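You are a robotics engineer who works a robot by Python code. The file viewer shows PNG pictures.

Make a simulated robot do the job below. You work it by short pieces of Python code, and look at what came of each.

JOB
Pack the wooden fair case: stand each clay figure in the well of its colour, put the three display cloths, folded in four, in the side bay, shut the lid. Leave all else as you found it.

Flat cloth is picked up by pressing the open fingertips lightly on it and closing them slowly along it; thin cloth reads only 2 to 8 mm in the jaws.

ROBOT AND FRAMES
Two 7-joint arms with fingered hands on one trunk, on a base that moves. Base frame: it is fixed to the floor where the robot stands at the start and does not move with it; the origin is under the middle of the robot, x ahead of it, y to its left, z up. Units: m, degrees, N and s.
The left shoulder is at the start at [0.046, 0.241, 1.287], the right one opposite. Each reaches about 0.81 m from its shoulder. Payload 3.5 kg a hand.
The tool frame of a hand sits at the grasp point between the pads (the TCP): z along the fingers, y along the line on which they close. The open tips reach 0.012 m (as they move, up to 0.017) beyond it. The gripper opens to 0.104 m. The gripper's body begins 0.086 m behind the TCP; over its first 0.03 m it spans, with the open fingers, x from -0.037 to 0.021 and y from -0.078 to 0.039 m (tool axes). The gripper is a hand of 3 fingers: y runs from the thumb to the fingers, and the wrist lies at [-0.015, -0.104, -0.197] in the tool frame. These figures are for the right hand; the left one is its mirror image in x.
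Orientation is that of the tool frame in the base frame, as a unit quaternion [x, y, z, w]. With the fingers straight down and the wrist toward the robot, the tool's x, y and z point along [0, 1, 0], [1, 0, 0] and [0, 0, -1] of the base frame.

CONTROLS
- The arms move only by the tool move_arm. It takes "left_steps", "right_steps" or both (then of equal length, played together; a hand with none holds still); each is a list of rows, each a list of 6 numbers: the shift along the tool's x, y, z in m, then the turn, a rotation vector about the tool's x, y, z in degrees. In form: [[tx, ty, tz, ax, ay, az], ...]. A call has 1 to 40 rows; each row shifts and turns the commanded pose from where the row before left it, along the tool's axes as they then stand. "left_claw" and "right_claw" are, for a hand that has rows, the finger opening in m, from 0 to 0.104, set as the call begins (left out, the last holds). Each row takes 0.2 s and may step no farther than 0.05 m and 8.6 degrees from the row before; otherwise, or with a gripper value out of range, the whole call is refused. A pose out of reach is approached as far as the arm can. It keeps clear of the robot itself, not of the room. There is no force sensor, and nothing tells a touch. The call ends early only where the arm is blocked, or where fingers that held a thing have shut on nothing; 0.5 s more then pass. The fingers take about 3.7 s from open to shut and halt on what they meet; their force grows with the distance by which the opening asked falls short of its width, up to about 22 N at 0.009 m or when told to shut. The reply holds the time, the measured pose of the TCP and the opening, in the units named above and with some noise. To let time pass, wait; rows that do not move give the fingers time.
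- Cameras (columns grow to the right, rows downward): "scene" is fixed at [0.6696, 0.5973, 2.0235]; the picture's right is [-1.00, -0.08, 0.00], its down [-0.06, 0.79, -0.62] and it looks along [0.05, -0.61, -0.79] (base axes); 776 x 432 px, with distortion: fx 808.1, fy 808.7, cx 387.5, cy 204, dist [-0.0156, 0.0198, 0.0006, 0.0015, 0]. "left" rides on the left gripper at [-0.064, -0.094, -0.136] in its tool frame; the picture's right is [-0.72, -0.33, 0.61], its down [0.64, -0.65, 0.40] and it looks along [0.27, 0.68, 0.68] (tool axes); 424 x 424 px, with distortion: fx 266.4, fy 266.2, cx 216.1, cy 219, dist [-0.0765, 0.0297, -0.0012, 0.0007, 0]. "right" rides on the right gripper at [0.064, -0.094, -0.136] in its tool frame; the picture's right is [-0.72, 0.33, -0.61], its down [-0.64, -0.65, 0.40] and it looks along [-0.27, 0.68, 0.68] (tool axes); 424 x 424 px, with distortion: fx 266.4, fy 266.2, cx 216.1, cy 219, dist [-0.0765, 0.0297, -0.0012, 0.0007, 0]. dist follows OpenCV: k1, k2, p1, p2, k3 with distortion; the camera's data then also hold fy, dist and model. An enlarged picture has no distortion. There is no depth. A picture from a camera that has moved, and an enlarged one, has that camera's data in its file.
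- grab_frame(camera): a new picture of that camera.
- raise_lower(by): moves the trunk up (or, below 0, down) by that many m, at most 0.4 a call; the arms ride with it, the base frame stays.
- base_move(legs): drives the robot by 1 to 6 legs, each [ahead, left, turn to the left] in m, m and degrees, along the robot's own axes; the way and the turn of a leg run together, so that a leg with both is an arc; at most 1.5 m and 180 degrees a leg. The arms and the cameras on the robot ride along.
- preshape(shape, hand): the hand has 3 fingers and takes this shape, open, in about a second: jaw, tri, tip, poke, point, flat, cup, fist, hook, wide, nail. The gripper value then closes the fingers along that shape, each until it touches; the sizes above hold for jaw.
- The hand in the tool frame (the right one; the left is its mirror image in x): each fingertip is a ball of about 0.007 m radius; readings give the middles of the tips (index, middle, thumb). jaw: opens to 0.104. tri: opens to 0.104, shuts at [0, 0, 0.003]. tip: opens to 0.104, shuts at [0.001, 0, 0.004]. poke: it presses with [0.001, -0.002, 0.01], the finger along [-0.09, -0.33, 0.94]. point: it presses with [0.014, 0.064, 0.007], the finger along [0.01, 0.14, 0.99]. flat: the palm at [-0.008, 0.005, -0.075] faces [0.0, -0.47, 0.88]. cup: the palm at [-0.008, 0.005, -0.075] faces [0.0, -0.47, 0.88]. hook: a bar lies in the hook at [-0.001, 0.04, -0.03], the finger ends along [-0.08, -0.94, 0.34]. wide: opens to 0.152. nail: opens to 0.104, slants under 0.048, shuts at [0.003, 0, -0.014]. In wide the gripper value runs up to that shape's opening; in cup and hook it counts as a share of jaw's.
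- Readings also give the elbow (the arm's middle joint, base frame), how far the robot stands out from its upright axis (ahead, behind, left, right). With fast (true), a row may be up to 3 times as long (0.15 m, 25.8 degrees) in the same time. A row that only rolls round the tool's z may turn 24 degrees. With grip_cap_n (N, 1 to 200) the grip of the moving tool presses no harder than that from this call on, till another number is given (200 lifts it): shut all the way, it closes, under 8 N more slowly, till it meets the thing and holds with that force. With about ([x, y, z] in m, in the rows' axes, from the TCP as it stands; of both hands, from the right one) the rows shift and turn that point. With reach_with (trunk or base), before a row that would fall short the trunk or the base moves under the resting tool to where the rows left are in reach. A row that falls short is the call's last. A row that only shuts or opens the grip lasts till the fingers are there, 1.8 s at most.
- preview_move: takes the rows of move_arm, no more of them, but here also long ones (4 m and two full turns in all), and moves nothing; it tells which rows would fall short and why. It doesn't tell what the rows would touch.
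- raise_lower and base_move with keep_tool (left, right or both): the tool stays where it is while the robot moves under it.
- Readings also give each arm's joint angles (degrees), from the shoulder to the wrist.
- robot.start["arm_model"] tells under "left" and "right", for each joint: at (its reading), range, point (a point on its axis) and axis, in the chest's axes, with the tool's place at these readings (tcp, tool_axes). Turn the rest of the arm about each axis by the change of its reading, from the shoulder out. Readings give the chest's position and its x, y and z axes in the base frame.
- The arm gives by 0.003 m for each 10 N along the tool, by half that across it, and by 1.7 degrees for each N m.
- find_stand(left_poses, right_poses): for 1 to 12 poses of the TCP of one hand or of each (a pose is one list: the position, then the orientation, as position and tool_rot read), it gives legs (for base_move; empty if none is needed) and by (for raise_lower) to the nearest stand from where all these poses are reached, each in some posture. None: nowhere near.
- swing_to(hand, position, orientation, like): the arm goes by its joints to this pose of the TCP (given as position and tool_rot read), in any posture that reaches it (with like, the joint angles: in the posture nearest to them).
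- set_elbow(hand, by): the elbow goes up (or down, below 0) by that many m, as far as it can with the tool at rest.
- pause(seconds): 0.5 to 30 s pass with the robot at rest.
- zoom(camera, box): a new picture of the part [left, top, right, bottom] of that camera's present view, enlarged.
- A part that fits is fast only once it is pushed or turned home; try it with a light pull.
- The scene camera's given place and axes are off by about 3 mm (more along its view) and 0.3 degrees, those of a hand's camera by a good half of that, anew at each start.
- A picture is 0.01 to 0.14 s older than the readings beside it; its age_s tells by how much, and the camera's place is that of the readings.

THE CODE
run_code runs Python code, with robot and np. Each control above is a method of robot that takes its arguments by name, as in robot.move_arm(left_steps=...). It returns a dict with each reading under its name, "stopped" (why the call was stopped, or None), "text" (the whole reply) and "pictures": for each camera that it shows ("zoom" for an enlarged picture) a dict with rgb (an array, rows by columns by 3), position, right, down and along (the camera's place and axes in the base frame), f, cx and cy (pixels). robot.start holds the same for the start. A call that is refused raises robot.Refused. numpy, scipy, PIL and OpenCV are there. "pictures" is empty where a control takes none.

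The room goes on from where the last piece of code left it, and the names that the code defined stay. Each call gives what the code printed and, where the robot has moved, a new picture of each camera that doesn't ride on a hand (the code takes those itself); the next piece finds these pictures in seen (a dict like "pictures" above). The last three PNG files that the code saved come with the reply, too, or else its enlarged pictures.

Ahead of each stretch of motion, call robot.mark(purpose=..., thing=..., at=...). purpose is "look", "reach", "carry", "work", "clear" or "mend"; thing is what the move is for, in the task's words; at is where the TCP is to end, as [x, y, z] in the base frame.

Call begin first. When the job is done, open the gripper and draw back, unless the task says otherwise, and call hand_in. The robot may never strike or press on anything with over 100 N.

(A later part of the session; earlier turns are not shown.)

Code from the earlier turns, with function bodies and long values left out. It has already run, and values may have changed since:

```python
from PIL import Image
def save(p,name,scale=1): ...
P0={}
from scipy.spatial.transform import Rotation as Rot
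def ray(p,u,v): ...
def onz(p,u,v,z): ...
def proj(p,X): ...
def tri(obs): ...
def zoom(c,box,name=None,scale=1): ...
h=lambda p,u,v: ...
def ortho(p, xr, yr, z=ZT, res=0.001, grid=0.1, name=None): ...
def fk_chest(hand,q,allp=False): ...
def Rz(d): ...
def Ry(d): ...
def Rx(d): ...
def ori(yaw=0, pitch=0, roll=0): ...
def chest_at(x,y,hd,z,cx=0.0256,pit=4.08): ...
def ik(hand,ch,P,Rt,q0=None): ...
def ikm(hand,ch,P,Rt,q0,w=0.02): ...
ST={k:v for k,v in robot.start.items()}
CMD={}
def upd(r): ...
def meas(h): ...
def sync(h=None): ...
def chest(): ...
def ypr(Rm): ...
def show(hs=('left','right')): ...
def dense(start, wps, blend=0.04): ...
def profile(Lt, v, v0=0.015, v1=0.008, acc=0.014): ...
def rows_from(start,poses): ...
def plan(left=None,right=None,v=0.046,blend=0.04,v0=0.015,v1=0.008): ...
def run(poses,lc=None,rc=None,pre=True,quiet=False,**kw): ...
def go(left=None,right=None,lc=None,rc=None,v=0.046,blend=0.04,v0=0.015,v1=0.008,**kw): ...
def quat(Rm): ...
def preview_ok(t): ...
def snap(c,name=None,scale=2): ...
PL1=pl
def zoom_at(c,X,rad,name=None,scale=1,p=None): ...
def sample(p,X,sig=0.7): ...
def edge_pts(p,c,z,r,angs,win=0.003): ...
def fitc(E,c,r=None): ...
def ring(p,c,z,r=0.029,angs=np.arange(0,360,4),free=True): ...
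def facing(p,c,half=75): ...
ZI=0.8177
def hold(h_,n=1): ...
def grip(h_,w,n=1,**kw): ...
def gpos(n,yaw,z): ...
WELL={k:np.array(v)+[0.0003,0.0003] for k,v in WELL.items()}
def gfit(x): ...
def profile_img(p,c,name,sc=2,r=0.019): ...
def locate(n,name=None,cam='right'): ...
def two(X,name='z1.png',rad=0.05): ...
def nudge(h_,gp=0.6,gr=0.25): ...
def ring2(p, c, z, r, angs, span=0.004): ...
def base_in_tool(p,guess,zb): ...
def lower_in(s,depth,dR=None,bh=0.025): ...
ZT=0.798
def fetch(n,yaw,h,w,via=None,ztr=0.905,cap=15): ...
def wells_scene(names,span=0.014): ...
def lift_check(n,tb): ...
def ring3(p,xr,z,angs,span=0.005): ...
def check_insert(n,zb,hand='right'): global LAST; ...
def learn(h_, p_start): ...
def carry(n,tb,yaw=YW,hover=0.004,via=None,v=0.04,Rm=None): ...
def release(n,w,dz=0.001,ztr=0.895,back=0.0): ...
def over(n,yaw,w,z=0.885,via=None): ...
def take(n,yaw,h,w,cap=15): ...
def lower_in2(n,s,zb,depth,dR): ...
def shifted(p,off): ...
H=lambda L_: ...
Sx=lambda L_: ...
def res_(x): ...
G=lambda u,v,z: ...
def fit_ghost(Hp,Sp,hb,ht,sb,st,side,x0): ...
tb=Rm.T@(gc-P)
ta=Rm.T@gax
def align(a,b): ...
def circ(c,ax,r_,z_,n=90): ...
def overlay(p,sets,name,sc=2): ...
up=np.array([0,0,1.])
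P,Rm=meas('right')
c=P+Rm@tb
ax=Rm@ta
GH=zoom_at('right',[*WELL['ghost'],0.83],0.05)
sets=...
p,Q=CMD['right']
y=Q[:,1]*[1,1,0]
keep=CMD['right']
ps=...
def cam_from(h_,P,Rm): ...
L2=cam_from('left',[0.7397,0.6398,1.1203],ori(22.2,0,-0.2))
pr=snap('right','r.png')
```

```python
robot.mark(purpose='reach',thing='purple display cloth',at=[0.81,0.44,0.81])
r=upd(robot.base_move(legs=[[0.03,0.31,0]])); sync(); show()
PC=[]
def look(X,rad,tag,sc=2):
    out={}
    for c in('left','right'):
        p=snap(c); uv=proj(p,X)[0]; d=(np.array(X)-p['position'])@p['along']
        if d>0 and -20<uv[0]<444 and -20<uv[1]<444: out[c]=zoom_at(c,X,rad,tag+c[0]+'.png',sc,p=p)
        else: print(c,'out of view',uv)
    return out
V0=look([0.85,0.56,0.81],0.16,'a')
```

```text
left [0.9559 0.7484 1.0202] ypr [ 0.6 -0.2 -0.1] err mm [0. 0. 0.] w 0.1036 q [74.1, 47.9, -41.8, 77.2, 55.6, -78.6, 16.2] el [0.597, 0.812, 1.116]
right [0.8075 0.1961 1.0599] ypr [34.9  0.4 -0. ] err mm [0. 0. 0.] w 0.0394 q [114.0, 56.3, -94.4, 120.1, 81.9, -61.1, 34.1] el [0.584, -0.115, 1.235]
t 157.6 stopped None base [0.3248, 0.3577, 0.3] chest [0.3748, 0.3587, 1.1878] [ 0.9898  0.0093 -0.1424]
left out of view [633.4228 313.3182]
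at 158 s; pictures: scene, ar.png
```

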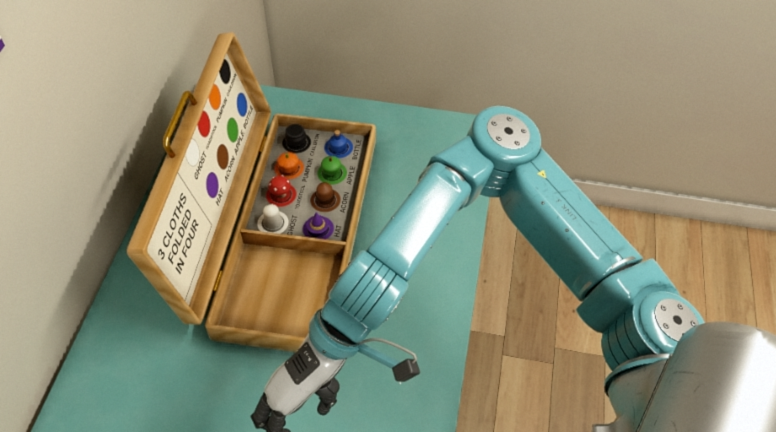

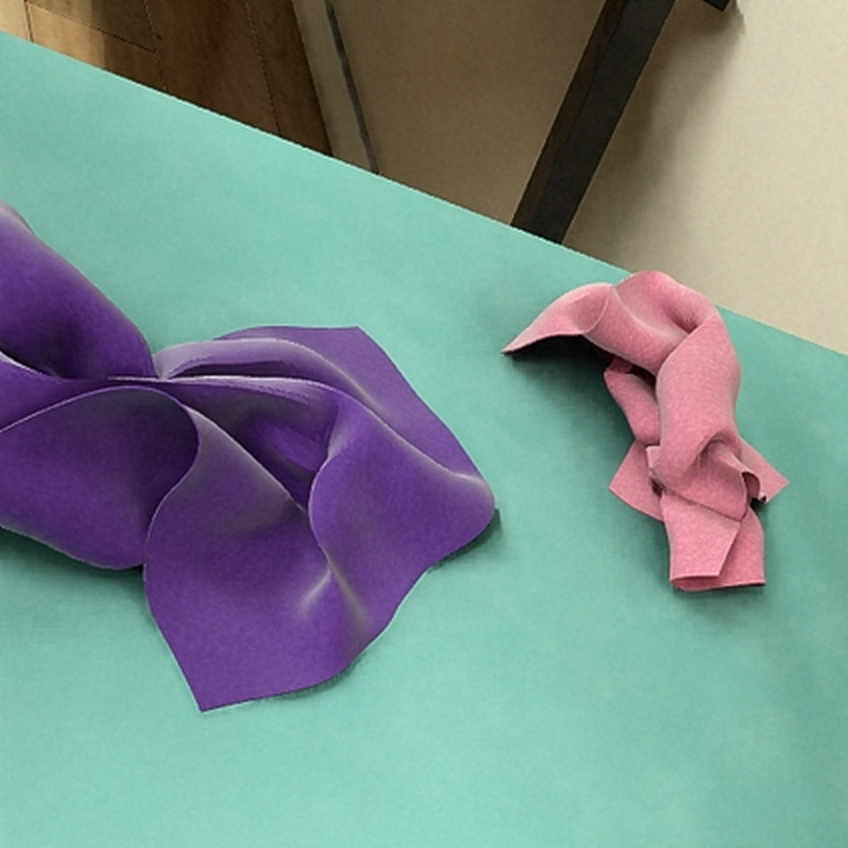

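```python
p=V0['right']; G=lambda u,v,z=ZT+0.001:onz(p,u/2-.25,v/2-.25,z)
for nm,uv in (('B',(202,712)),('e1',(320,686)),('e1b',(345,672)),('e1c',(425,572)),('e1d',(497,512)),('e1e',(425,410)),('A',(358,327)),('e2',(147,590)),('e4',(260,327))): print(nm,G(*uv))
ortho(p,(0.72,1.2),(0.38,0.75),z=ZT+0.001,res=0.0005,grid=0.02,name='o1.png');
```

```text
B [0.8095 0.4386 0.799 ]
e1 [0.8517 0.4491 0.799 ]
e1b [0.8627 0.4555 0.799 ]
e1c [0.9104 0.5063 0.799 ]
e1d [0.9559 0.5435 0.799 ]
e1e [0.9401 0.599  0.799 ]
A [0.9233 0.6427 0.799 ]
e2 [0.805  0.4901 0.799 ]
e4 [0.8792 0.6302 0.799 ]
at 158 s; pictures: o1.png
```

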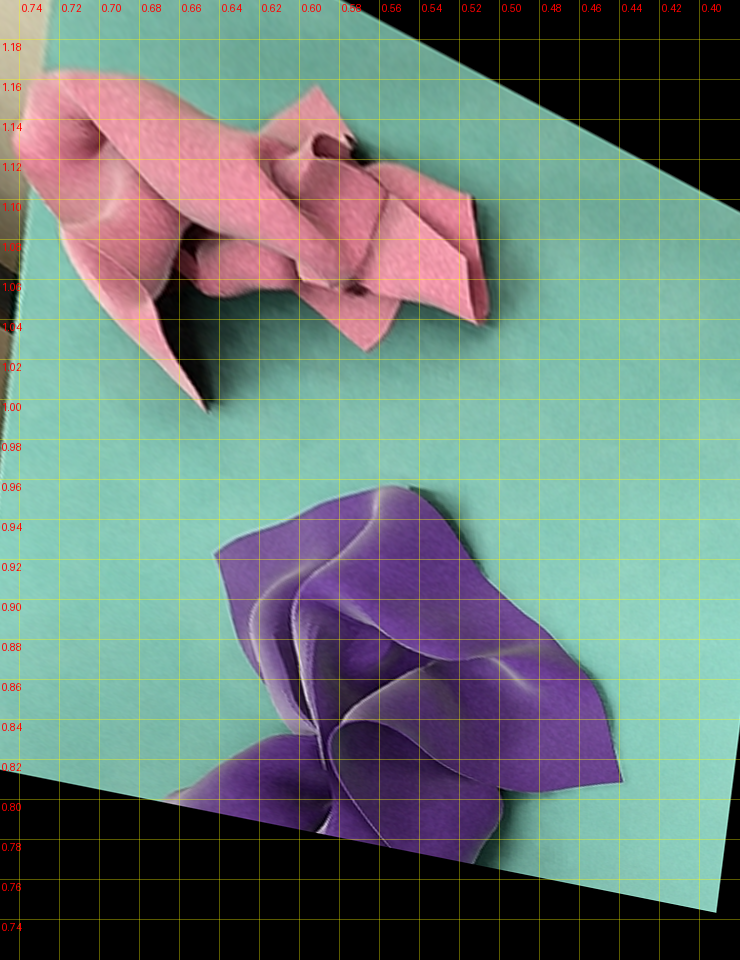

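```python
def u2(a): return np.array([np.cos(np.radians(a)),np.sin(np.radians(a))])
B=np.array([0.8098,0.4395]); gB=B+0.036*u2(54.5)
for yaw in (-35,-25,-15):
    q=ST['right_joint angles']
    for f in np.linspace(0.25,1,4): q,e,m,el=ikm('right',chest(),CMD['right'][0]*(1-f)+f*np.r_[gB,0.81],ori(35+(yaw-35)*f,2),q)
    print(yaw,np.round(q),round(e,4),round(m),el.round(2))
    ps=plan(right=[(np.r_[gB,0.87],ori(yaw,2)),(np.r_[gB,0.808],None)])
    print(robot.preview_move(right_steps=rows_from(CMD['right'],ps['right']))['text'][:300])
```

```text
-35 [ 70. -22. -90.  50.  26. -95. 111.] 0.0024 1 [0.63 0.26 1.06]
every row is in reach
right fingertips at the last pose, as now bent (base frame): [[0.856, 0.458, 0.805], [0.846, 0.444, 0.805], [0.808, 0.484, 0.804]]
-25 [ 72. -18. -94.  58.  28. -91. 106.] 0.0 5 [0.64 0.24 1.06]
every row is in reach
right fingertips at the last pose, as now bent (base frame): [[0.858, 0.463, 0.805], [0.85, 0.447, 0.805], [0.805, 0.48, 0.804]]
-15 [ 71. -13. -92.  65.  25. -88.  99.] 0.0 10 [0.65 0.22 1.05]
every row is in reach
right fingertips at the last pose, as now bent (base frame): [[0.858, 0.467, 0.805], [0.854, 0.451, 0.805], [0.804, 0.475, 0.804]]
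at 158 s; pictures: scene
```

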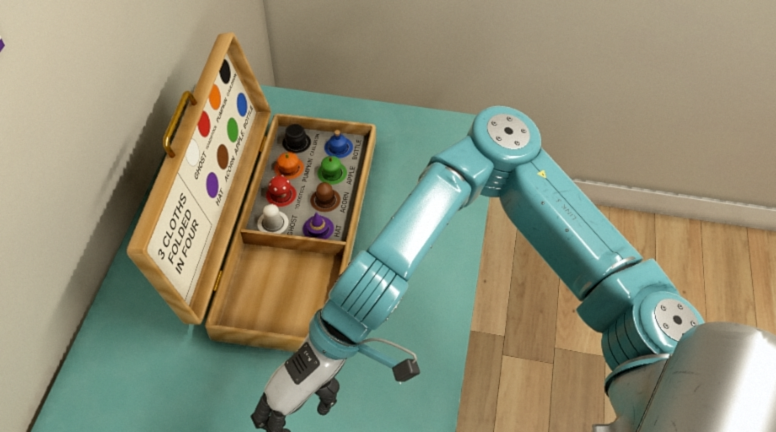

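```python
def tips_world(h_):
    P,Rm=meas(h_); return P+np.array(ST[h_+'_fingertips'])@Rm.T
def show_tips(h_,X,rad,name,z=None,cam=None,sc=2):
    p=zoom_at(cam or h_,X,rad); T=tips_world(h_); z=ZT+0.001 if z is None else z
    overlay(p,[(circ([t[0],t[1],z],[0,0,1.],0.004,0,16),c) for t,c in zip(T,((255,255,0),(255,255,0),(0,255,255)))],name,sc); return p
robot.mark(purpose='reach',thing='purple display cloth',at=[*gB,0.809])
p0=CMD['right'][0]
go(right=[(np.r_[gB-[0,0.02],0.92],ori(-20,2)),(np.r_[gB,0.855],ori(-27,2))],rc=0.032,v1=0.01); learn('right',p0)
p=show_tips('right',np.r_[gB,0.81],0.07,'z1.png')
```

```text
right [0.8302 0.4687 0.8543] ypr [-27.1   2.   -0.2] err mm [-0.5 -0.1 -0.7] w 0.0328 q [79.2, -17.3, -94.9, 62.4, 36.7, -96.1, 109.5] el [0.659, 0.238, 1.092]
t 160.3 stopped None base [0.3249, 0.3581, 0.3] chest [0.3749, 0.3587, 1.1882] [ 0.9898  0.0092 -0.1422]
at 160 s; pictures: scene, z1.png
```

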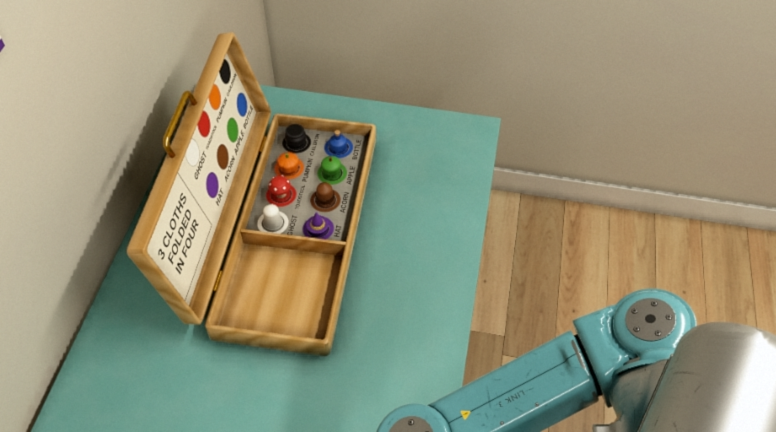

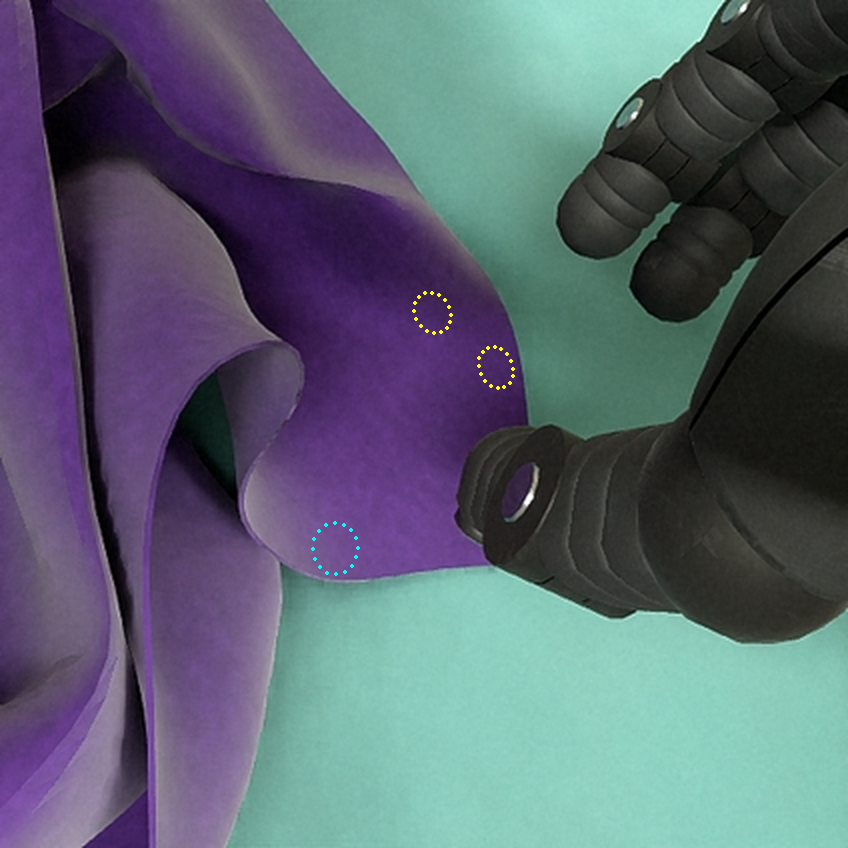

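```python
go(right=[(np.r_[gB,0.8085],ori(-27,2))],v=0.018,v1=0.004); print(ST['right_fingertips'],tips_world('right')[:,2])
a=zoom_at('right',np.r_[gB,0.81],0.06)['rgb']
```

```text
right [0.8308 0.4695 0.8126] ypr [-26.9   1.9   0. ] err mm [0.1 0.7 4.1] w 0.0332 q [73.0, -18.8, -94.7, 56.0, 30.7, -91.6, 108.1] el [0.645, 0.245, 1.065]
t 161.6 stopped None base [0.3249, 0.3581, 0.3] chest [0.3742, 0.3585, 1.1877] [ 0.9898  0.0093 -0.1419]
[[0.006, 0.0235, 0.0035], [-0.0106, 0.0226, 0.0033], [-0.0009, -0.0229, 0.0017]] [0.8099 0.81   0.8101]
at 162 s; pictures: scene, 411_zoom.png
```

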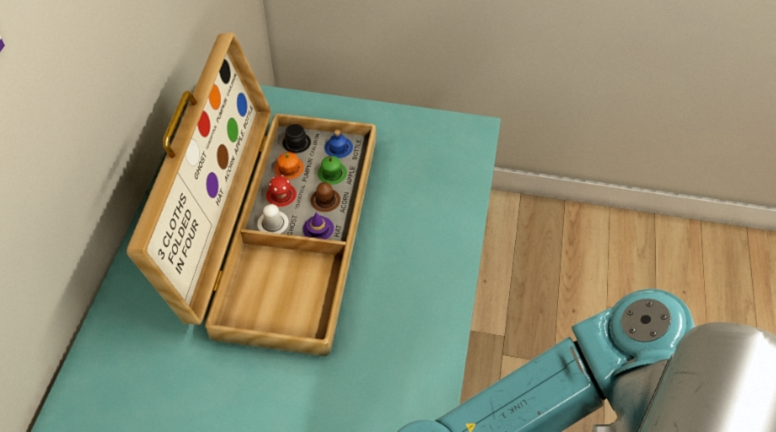

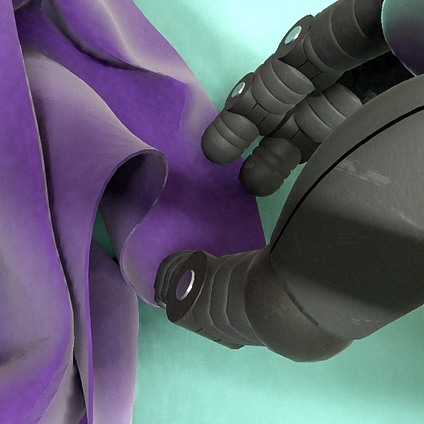

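```python
P,Q=CMD['right']
run({'right':[(P+[0,0,0.0028],Q)]*6},rc=0.0,grip_cap_n=22,pre=False); print(ST['right_fingertips'])
a=zoom_at('right',np.r_[gB,0.81],0.06,'z1.png',2)
```

```text
right [0.831  0.469  0.8133] ypr [-27.    2.1  -0.1] err mm [0.3 0.2 2. ] w 0.0 q [73.0, -18.7, -94.7, 56.4, 30.6, -91.9, 108.2] el [0.645, 0.245, 1.065]
t 163.3 stopped None base [0.3249, 0.3581, 0.3] chest [0.3746, 0.3586, 1.1876] [ 0.9898  0.0093 -0.1423]
[[0.0065, 0.002, 0.0039], [-0.0107, 0.0029, 0.0047], [-0.0005, -0.0091, 0.0038]]
at 164 s; pictures: scene, z1.png
```

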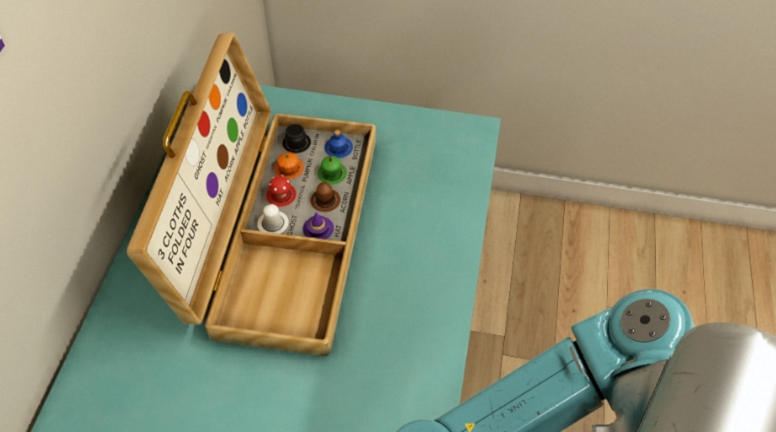

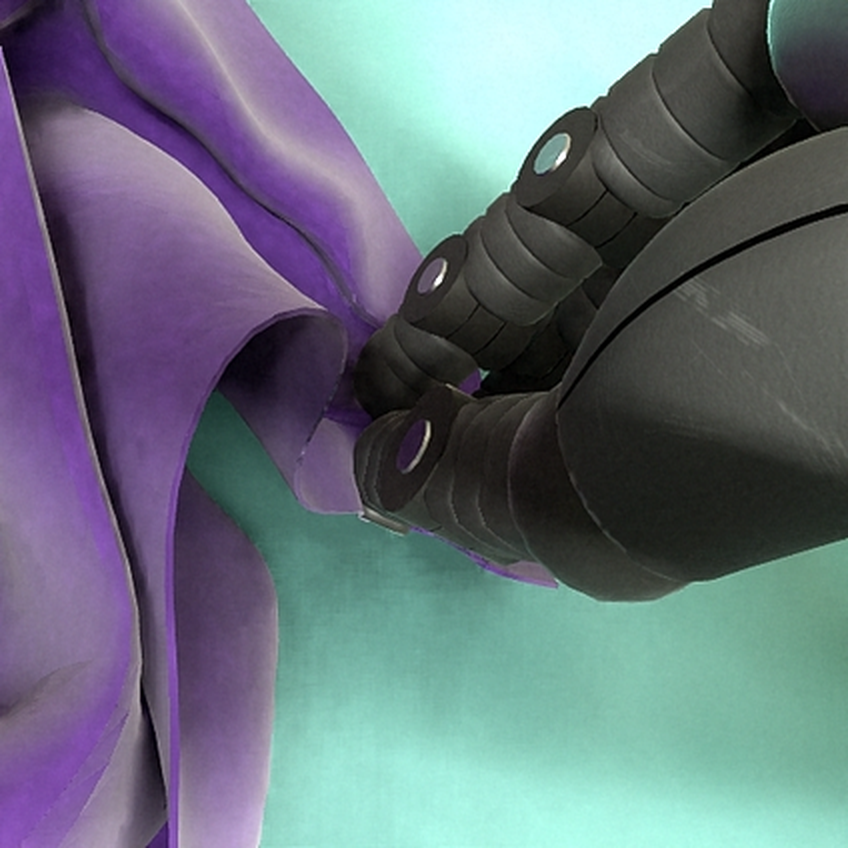

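```python
A=np.array([0.9233,0.6427]); gA=A+0.036*u2(-113)
robot.mark(purpose='reach',thing='purple display cloth',at=[*gA,0.812])
pl0=CMD['left'][0]
go(right=[(np.r_[gB,0.835],None),([0.86,0.42,0.865],ori(15,2))],left=[(np.r_[gA+[0.01,0.03],0.93],ori(-20,2)),(np.r_[gA,0.875],ori(-23,2))],lc=0.032,v=0.03,v0=0.008); nudge('left',0.8,0.2)
print(ST['right_fingertips'])
pl=snap('left');pr=snap('right')
Image.fromarray(np.hstack([pl['rgb'],pr['rgb']])).resize((1696,848),Image.LANCZOS).save('lr.png')
```

```text
left [0.9093 0.6088 0.8747] ypr [-23.    1.9   0.2] err mm [ 0.1 -0.8 -0.3] w 0.0319 q [53.5, 44.5, -46.2, 93.1, 52.3, -61.2, 11.8] el [0.568, 0.797, 1.037]
right [0.86   0.4202 0.8657] ypr [15.2  2.2 -0. ] err mm [0.  0.2 0.7] w 0.0 q [81.3, 8.0, -92.9, 87.3, 35.7, -70.4, 74.7] el [0.686, 0.108, 1.096]
t 166.5 stopped None base [0.3249, 0.3581, 0.3] chest [0.375, 0.3587, 1.1875] [ 0.9897  0.0093 -0.1427]
[[0.0067, 0.0032, 0.0047], [-0.0108, 0.0017, 0.0029], [-0.0009, -0.0041, 0.0012]]
at 167 s; pictures: scene, lr.png
```

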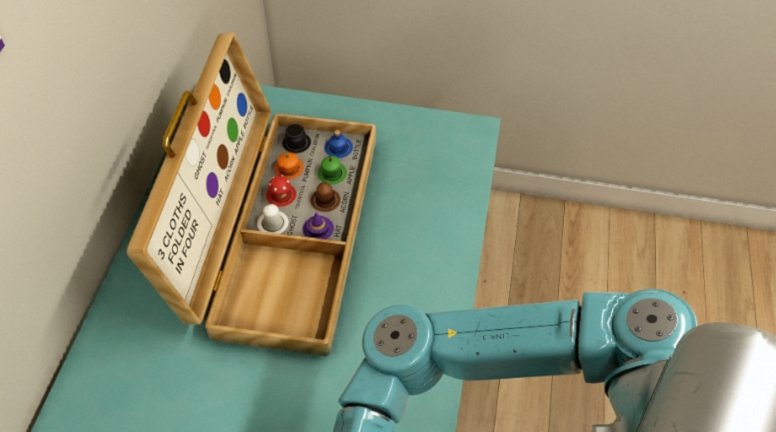

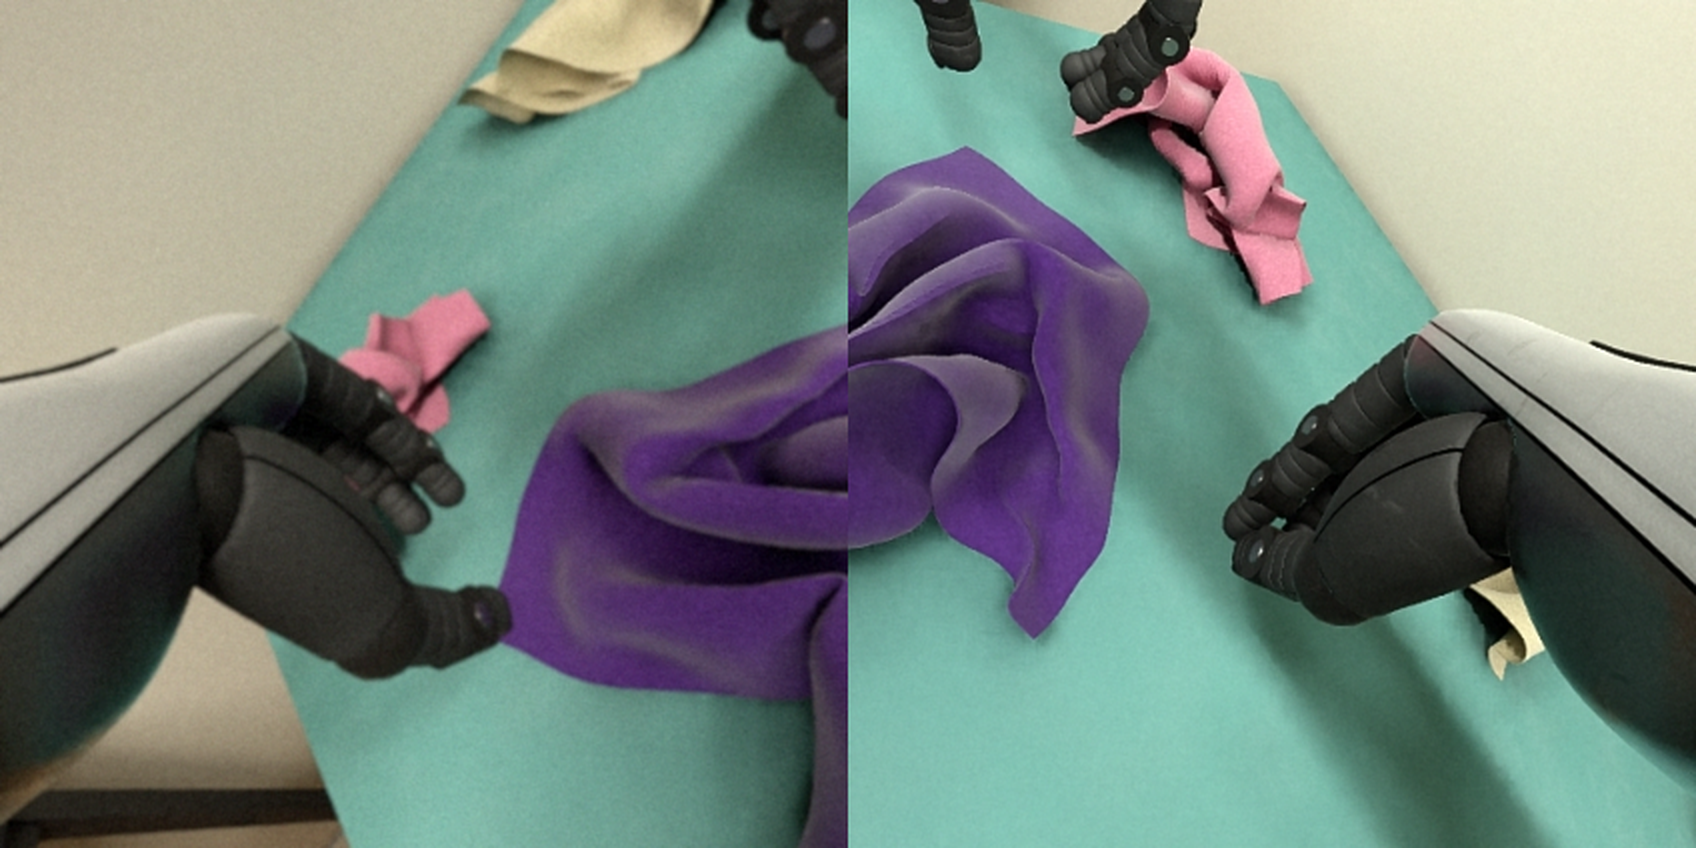

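```python
def plan_tips(P,Rm,w,h_):
    sx=-1 if h_=='left' else 1; y=w/2+0.007
    return np.array(P)+np.array([[0.006*sx,y,0.004],[-0.011*sx,y,0.004],[0,-y,0.002]])@Rm.T
def show_plan(cands,X,rad,name='z1.png',cams=('left','right')):
    ims=[]
    for c in cams:
        p=zoom_at(c,X,rad); sets=[]
        for T in cands: sets+=[(circ([t[0],t[1],t[2]-0.007],[0,0,1.],0.004,0,16),col) for t,col in zip(T,((255,255,0),(255,255,0),(0,255,255)))]
        overlay(p,sets,'tmp.jpg',2); ims.append(np.array(Image.open('tmp.jpg')))
    Image.fromarray(np.hstack(ims)).resize((700*len(ims),700),Image.LANCZOS).save(name)
gA=A+0.046*u2(-113)
show_plan([plan_tips(np.r_[gA,0.8125],ori(-23,2),0.052,'left')],np.r_[gA,0.81],0.07)
```

```text
at 167 s; pictures: z1.png
```

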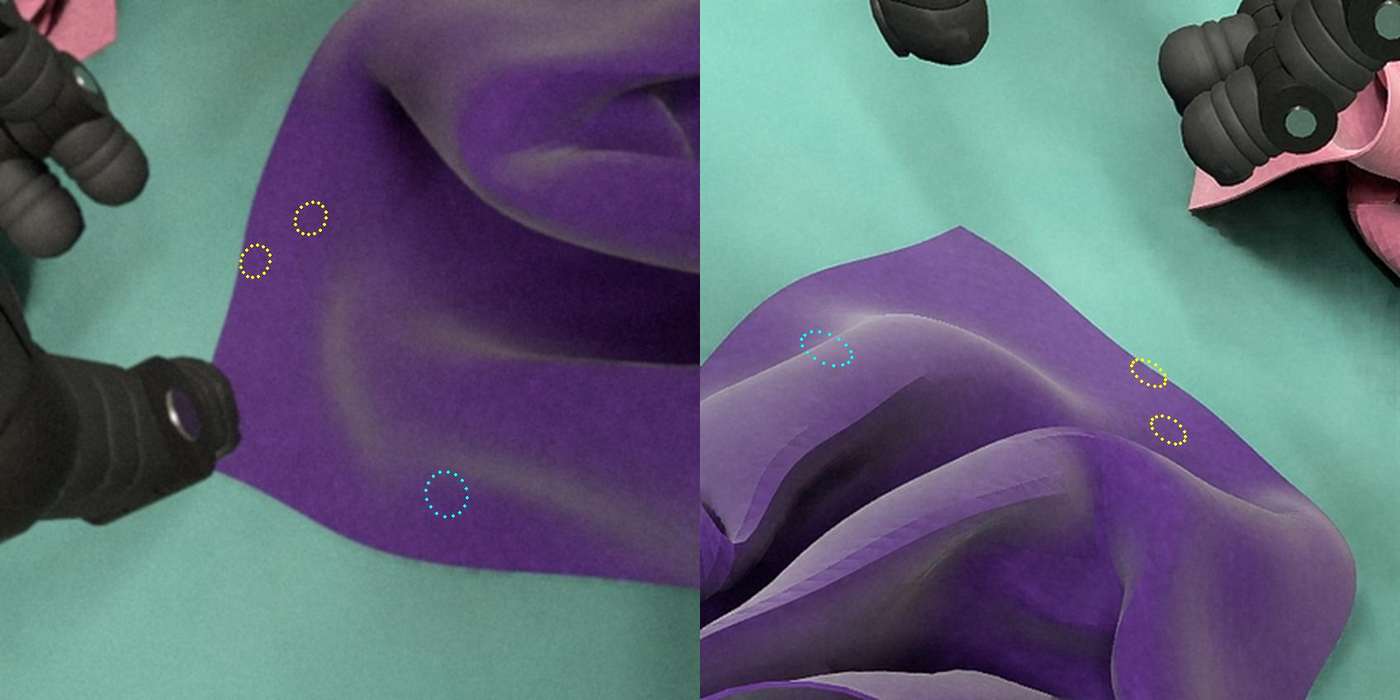

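```python
gA=gA+0.002*u2(-113)
go(left=[(np.r_[gA,0.8118],ori(-23,2))],lc=0.052,v=0.016,v1=0.004); print(ST['left_fingertips'],tips_world('left')[:,2])
def pair(X,rad,name='z1.png',size=700):
    ims=[zoom_at(c,X,rad)['rgb'] for c in('left','right')]
    Image.fromarray(np.hstack(ims)).resize((2*size,size),Image.LANCZOS).save(name)
run({'left':hold('left',9)},lc=0.0,grip_cap_n=22,pre=False); print(ST['left_fingertips'])
pair(np.r_[gA,0.82],0.055)
```

```text
left [0.9042 0.5991 0.8133] ypr [-22.8   1.9   0.2] err mm [-0.3  0.6  1.5] w 0.0508 q [48.1, 41.4, -48.0, 88.6, 47.3, -54.0, 11.5] el [0.56, 0.784, 1.013]
t 168.0 stopped None base [0.3249, 0.3581, 0.3] chest [0.3747, 0.3586, 1.1876] [ 0.9898  0.0093 -0.1424]
[[-0.0056, 0.033, 0.0037], [0.011, 0.0324, 0.0031], [-0.0001, -0.0332, 0.0033]] [0.8107 0.8113 0.8089]
left [0.9042 0.5992 0.8133] ypr [-22.8   1.9   0.2] err mm [-0.3  0.7  1.5] w 0.0 q [48.0, 41.5, -47.9, 88.7, 47.3, -53.9, 11.6] el [0.559, 0.785, 1.013]
t 172.2 stopped None base [0.3249, 0.3581, 0.3] chest [0.3747, 0.3586, 1.1875] [ 0.9898  0.0093 -0.1425]
[[-0.008, 0.0026, 0.0041], [0.0088, -0.0005, 0.0043], [0.0007, -0.01, 0.0036]]
at 172 s; pictures: scene, z1.png
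```

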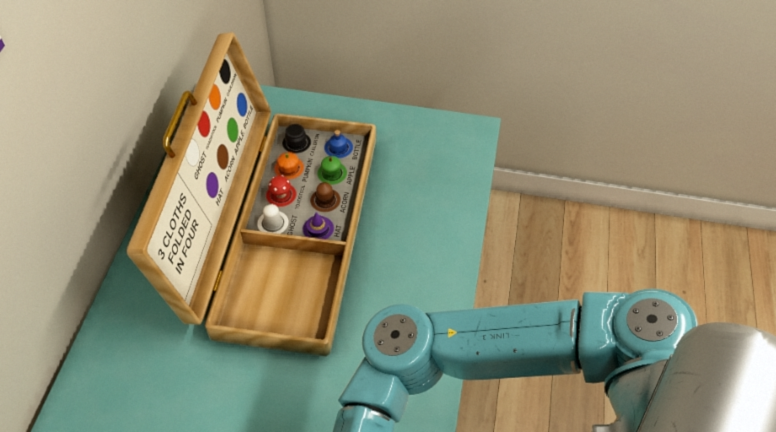

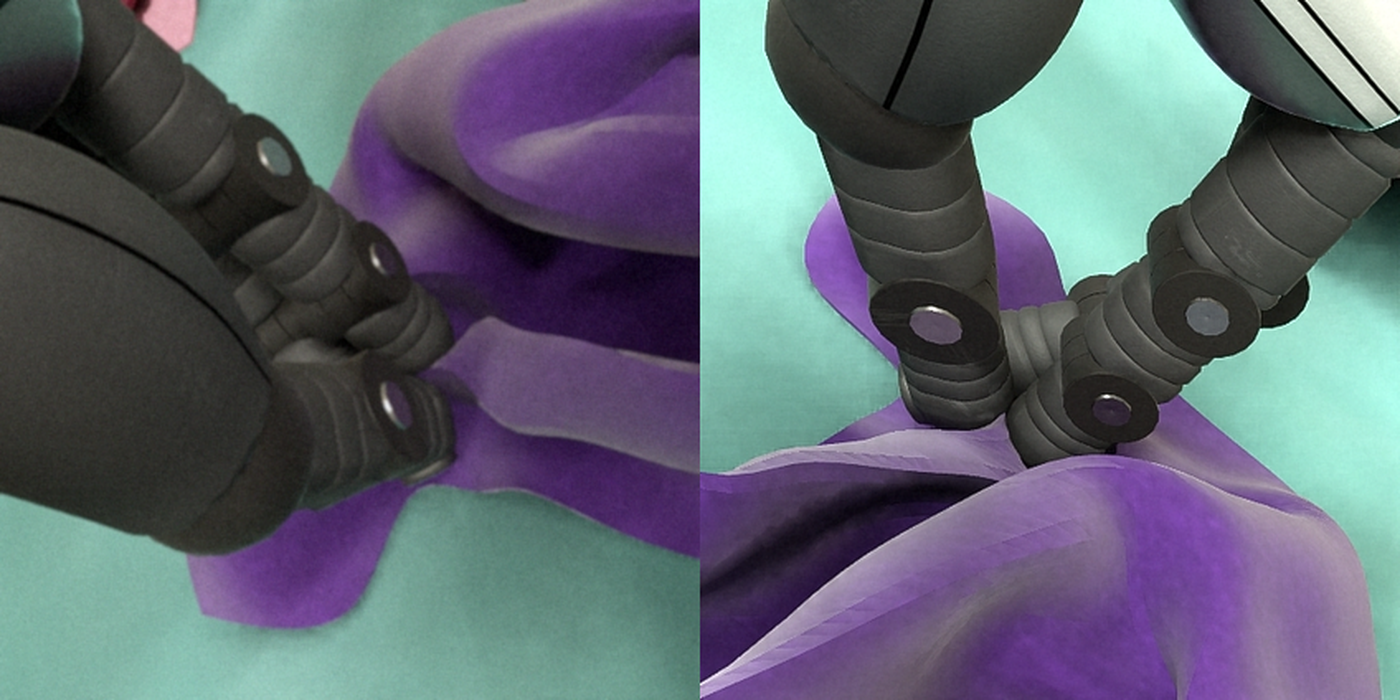

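```python
robot.mark(purpose='work',thing='purple display cloth',at=[*gA,0.835])
go(left=[(np.r_[gA,0.835],None)],v=0.006,v0=0.004); print(ST['left_fingertips'])
pair(np.r_[gA,0.82],0.055)
```

```text
left [0.9043 0.5989 0.8359] ypr [-22.8   2.    0.2] err mm [-0.2  0.4  0.9] w 0.0 q [50.4, 43.0, -48.6, 91.3, 48.7, -56.2, 13.2] el [0.563, 0.791, 1.024]
t 173.7 stopped None base [0.3249, 0.3581, 0.3] chest [0.3748, 0.3586, 1.188] [ 0.9898  0.0093 -0.1422]
[[-0.008, 0.0026, 0.0041], [0.0083, -0.0003, 0.0042], [0.0007, -0.01, 0.0036]]
at 174 s; pictures: scene, z1.png
```

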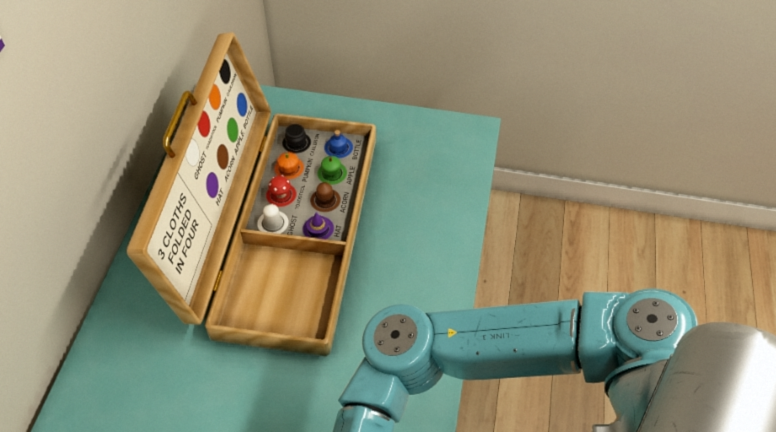

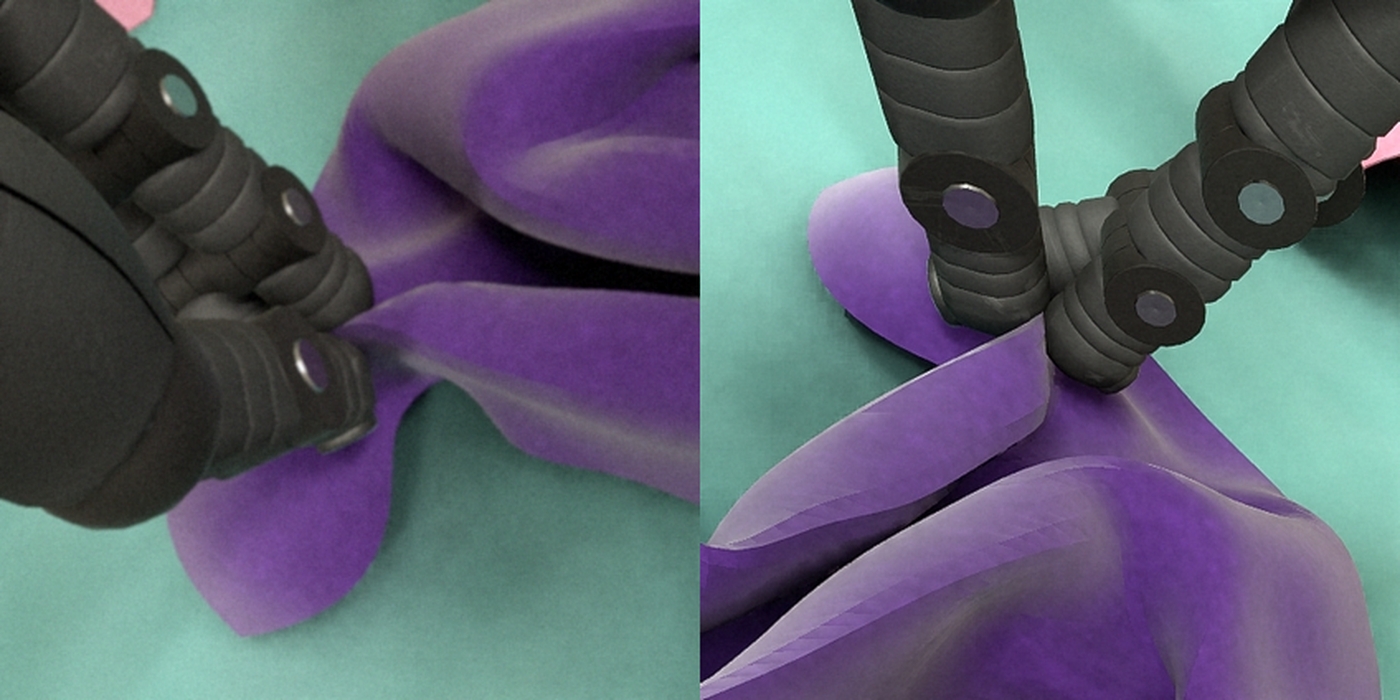

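```python
p=zoom_at('right',[0.84,0.48,0.81],0.08,'z1.png',2); PB=p
ortho(p,(0.76,0.93),(0.40,0.57),z=ZT+0.003,res=0.00025,grid=0.02,name='o1.png');
```

```text
at 174 s; pictures: z1.png, o1.png
```

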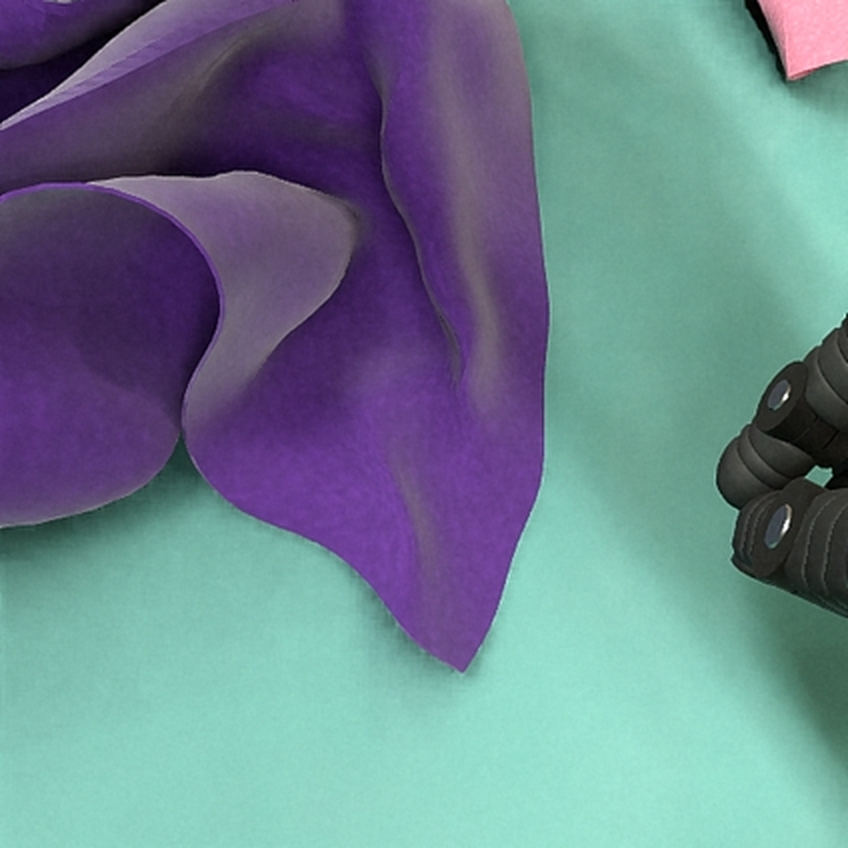

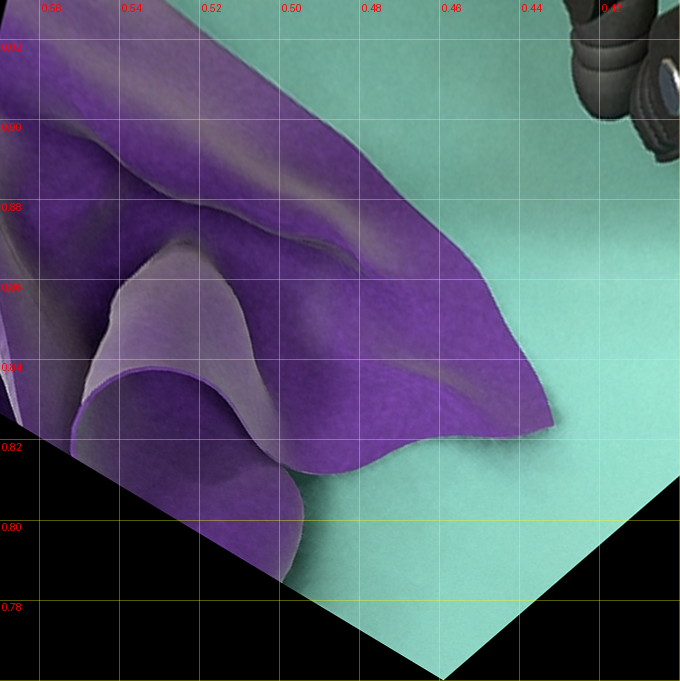

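```python
B=np.array([0.8235,0.4315]); gB=B+0.047*u2(66)
robot.mark(purpose='mend',thing='purple display cloth',at=[*gB,0.812])
go(right=[(np.r_[gB,0.85],ori(-20,2))],left=[([0.908,0.612,0.848],ori(-46,2))],rc=0.052,v=0.03,v0=0.01); nudge('right',0.7,0); print(ST['left_fingertips'])
show_plan([plan_tips(np.r_[gB,0.8125],ori(-20,2),0.052,'right')],np.r_[gB,0.81],0.07,cams=('right',))
```

```text
left [0.9075 0.6123 0.8487] ypr [-46.    2.2  -0. ] err mm [-0.5  0.3  0.7] w 0.0 q [55.5, 43.5, -48.1, 79.9, 75.8, -57.2, -26.6] el [0.575, 0.793, 1.041]
right [0.8428 0.4741 0.8511] ypr [-19.9   2.    0. ] err mm [ 0.2 -0.3  1.1] w 0.0505 q [76.2, -15.8, -90.8, 62.4, 30.4, -92.2, 100.8] el [0.658, 0.231, 1.079]
t 176.3 stopped None base [0.3249, 0.3581, 0.3] chest [0.3748, 0.3586, 1.1878] [ 0.9898  0.0093 -0.1424]
[[-0.008, 0.0026, 0.0041], [0.0083, -0.0003, 0.0042], [0.0007, -0.01, 0.0036]]
at 176 s; pictures: scene, z1.png
```

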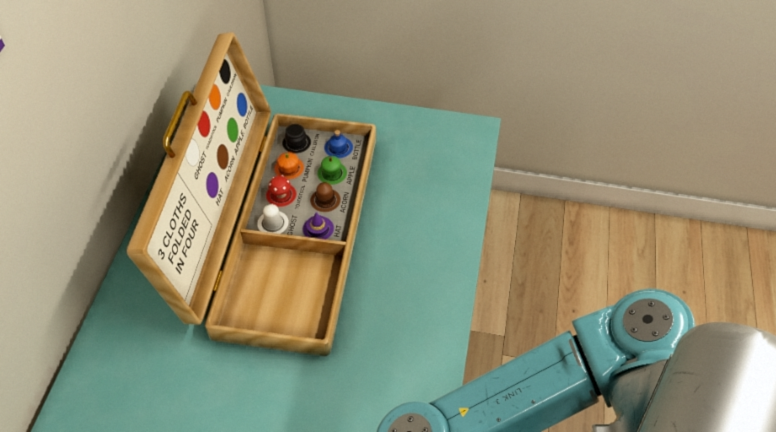

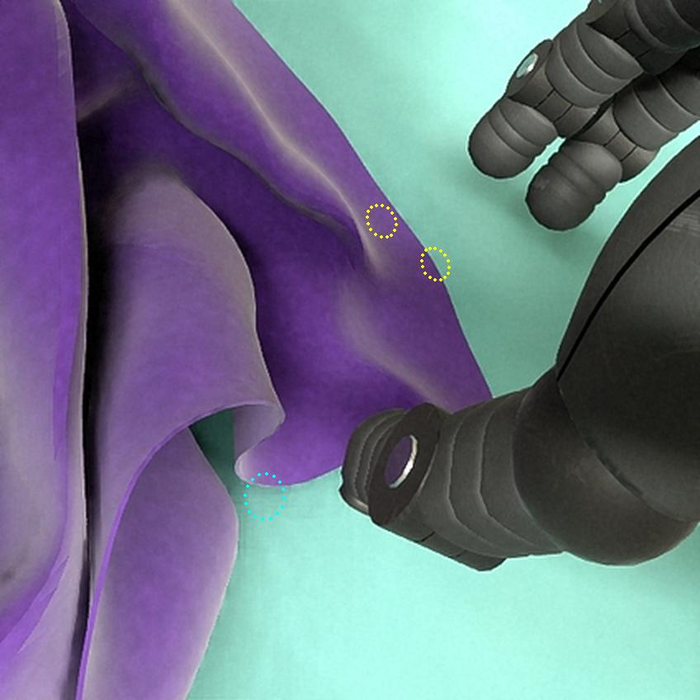

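```python
gB=gB+0.001*u2(-20)
go(right=[(np.r_[gB,0.8118],ori(-20,2))],rc=0.042,v=0.014,v1=0.004); print(ST['right_fingertips'])
run({'right':hold('right',1)},rc=0.0,grip_cap_n=22,pre=False); print(ST['right_fingertips'])
a=zoom_at('right',np.r_[gB,0.815],0.05)['rgb']
robot.mark(purpose='work',thing='purple display cloth',at=[*gB,0.835])
go(right=[(np.r_[gB,0.835],None)],v=0.006,v0=0.004); print(ST['right_fingertips'])
b=zoom_at('right',np.r_[gB,0.83],0.05)['rgb']
Image.fromarray(np.hstack([a,b])).resize((1272,636),Image.LANCZOS).save('z1.png')
```

```text
right [0.8437 0.4743 0.8132] ypr [-19.9   2.1   0. ] err mm [0.1 0.2 1.4] w 0.0421 q [72.3, -17.3, -92.8, 56.6, 27.6, -87.2, 101.1] el [0.647, 0.238, 1.062]
t 177.6 stopped None base [0.3249, 0.3581, 0.3] chest [0.3746, 0.3586, 1.1879] [ 0.9898  0.0092 -0.1421]
[[0.0053, 0.0275, 0.0037], [-0.0106, 0.0288, 0.0031], [0.0003, -0.0289, 0.0029]]
right [0.8438 0.4748 0.8134] ypr [-19.9   2.1   0. ] err mm [0.2 0.7 1.6] w 0.0 q [72.3, -17.4, -92.8, 56.4, 27.6, -87.1, 101.0] el [0.646, 0.238, 1.062]
t 179.7 stopped None base [0.3249, 0.3581, 0.3] chest [0.3744, 0.3586, 1.1879] [ 0.9898  0.0093 -0.142 ]
[[0.0081, 0.0013, 0.004], [-0.0116, 0.0017, 0.0043], [0.0002, -0.01, 0.0042]]
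right [0.8438 0.4739 0.8347] ypr [-19.9   2.1   0. ] err mm [ 0.2 -0.2 -0.3] w 0.0 q [75.2, -16.3, -92.5, 60.2, 30.2, -89.9, 101.4] el [0.654, 0.233, 1.073]
t 181.1 stopped None base [0.3249, 0.3581, 0.3] chest [0.3749, 0.3587, 1.1874] [ 0.9897  0.0093 -0.1427]
[[0.0078, 0.0015, 0.0039], [-0.0078, 0.0021, 0.0041], [0.0015, -0.0107, 0.0039]]
at 181 s; pictures: scene, z1.png
```

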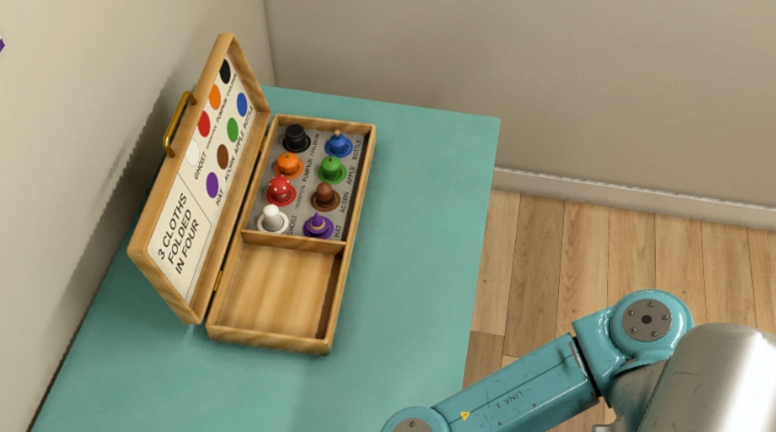

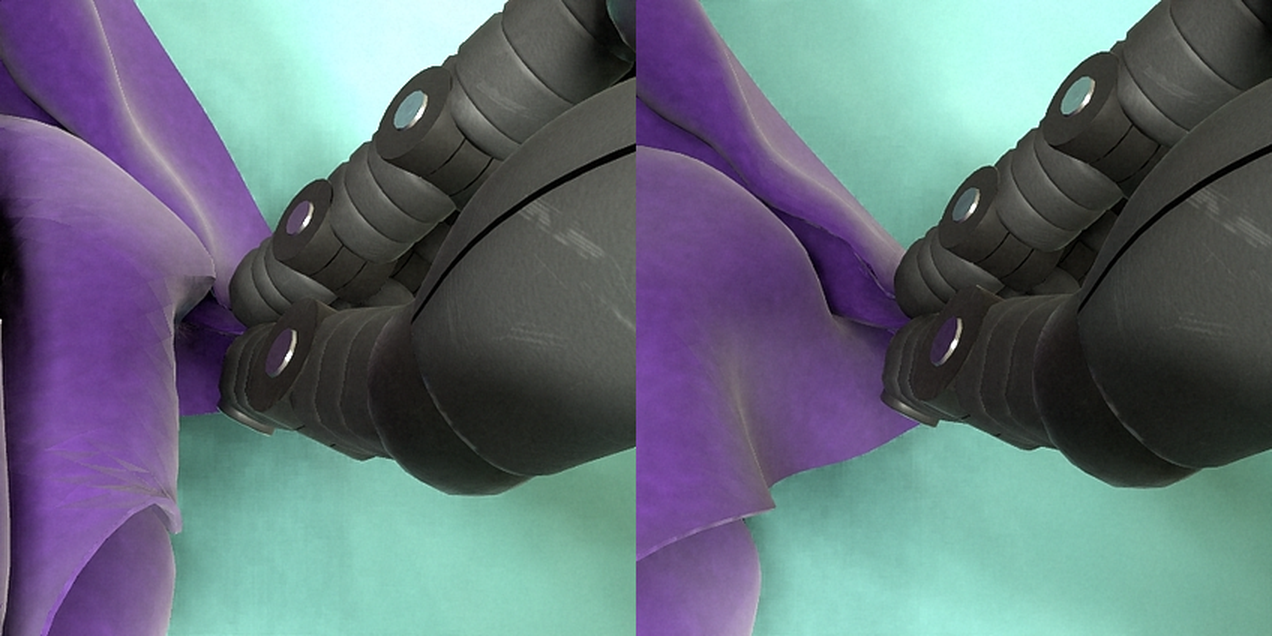

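```python
robot.mark(purpose='work',thing='purple display cloth',at=[0.87,0.33,1.10])
def held(h_):
    t=np.array(ST[h_+'_fingertips']); return round(1000*(t[:2,1].mean()-t[2,1]),1)
go(right=[([0.85,0.44,0.92],ori(5,2)),([0.87,0.335,1.10],ori(32,8))],left=[([0.90,0.61,0.93],ori(-44,2)),([0.875,0.535,1.10],ori(-38,8))],v=0.025,v0=0.008)
print(held('left'),held('right'))
def both(name='lr.png',size=760):
    global pl,pr
    pl=snap('left');pr=snap('right')
    Image.fromarray(np.hstack([pl['rgb'],pr['rgb']])).resize((2*size,size),Image.LANCZOS).save(name)
both()
```

```text
left [0.8749 0.5359 1.1008] ypr [-38.3   7.8  -0.1] err mm [-0.1  0.9  0.8] w 0.0 q [78.7, 43.2, -43.6, 104.0, 72.7, -80.7, 11.5] el [0.617, 0.794, 1.127]
right [0.8697 0.3346 1.0997] ypr [32.1  7.9 -0.1] err mm [-0.3 -0.4 -0.3] w 0.0 q [99.0, 28.5, -72.9, 103.4, 64.0, -73.8, 44.0] el [0.676, 0.001, 1.198]
t 184.9 stopped None base [0.3249, 0.3581, 0.3] chest [0.3748, 0.3587, 1.1879] [ 0.9898  0.0093 -0.1423]
11.4 12.8
at 185 s; pictures: scene, lr.png
```

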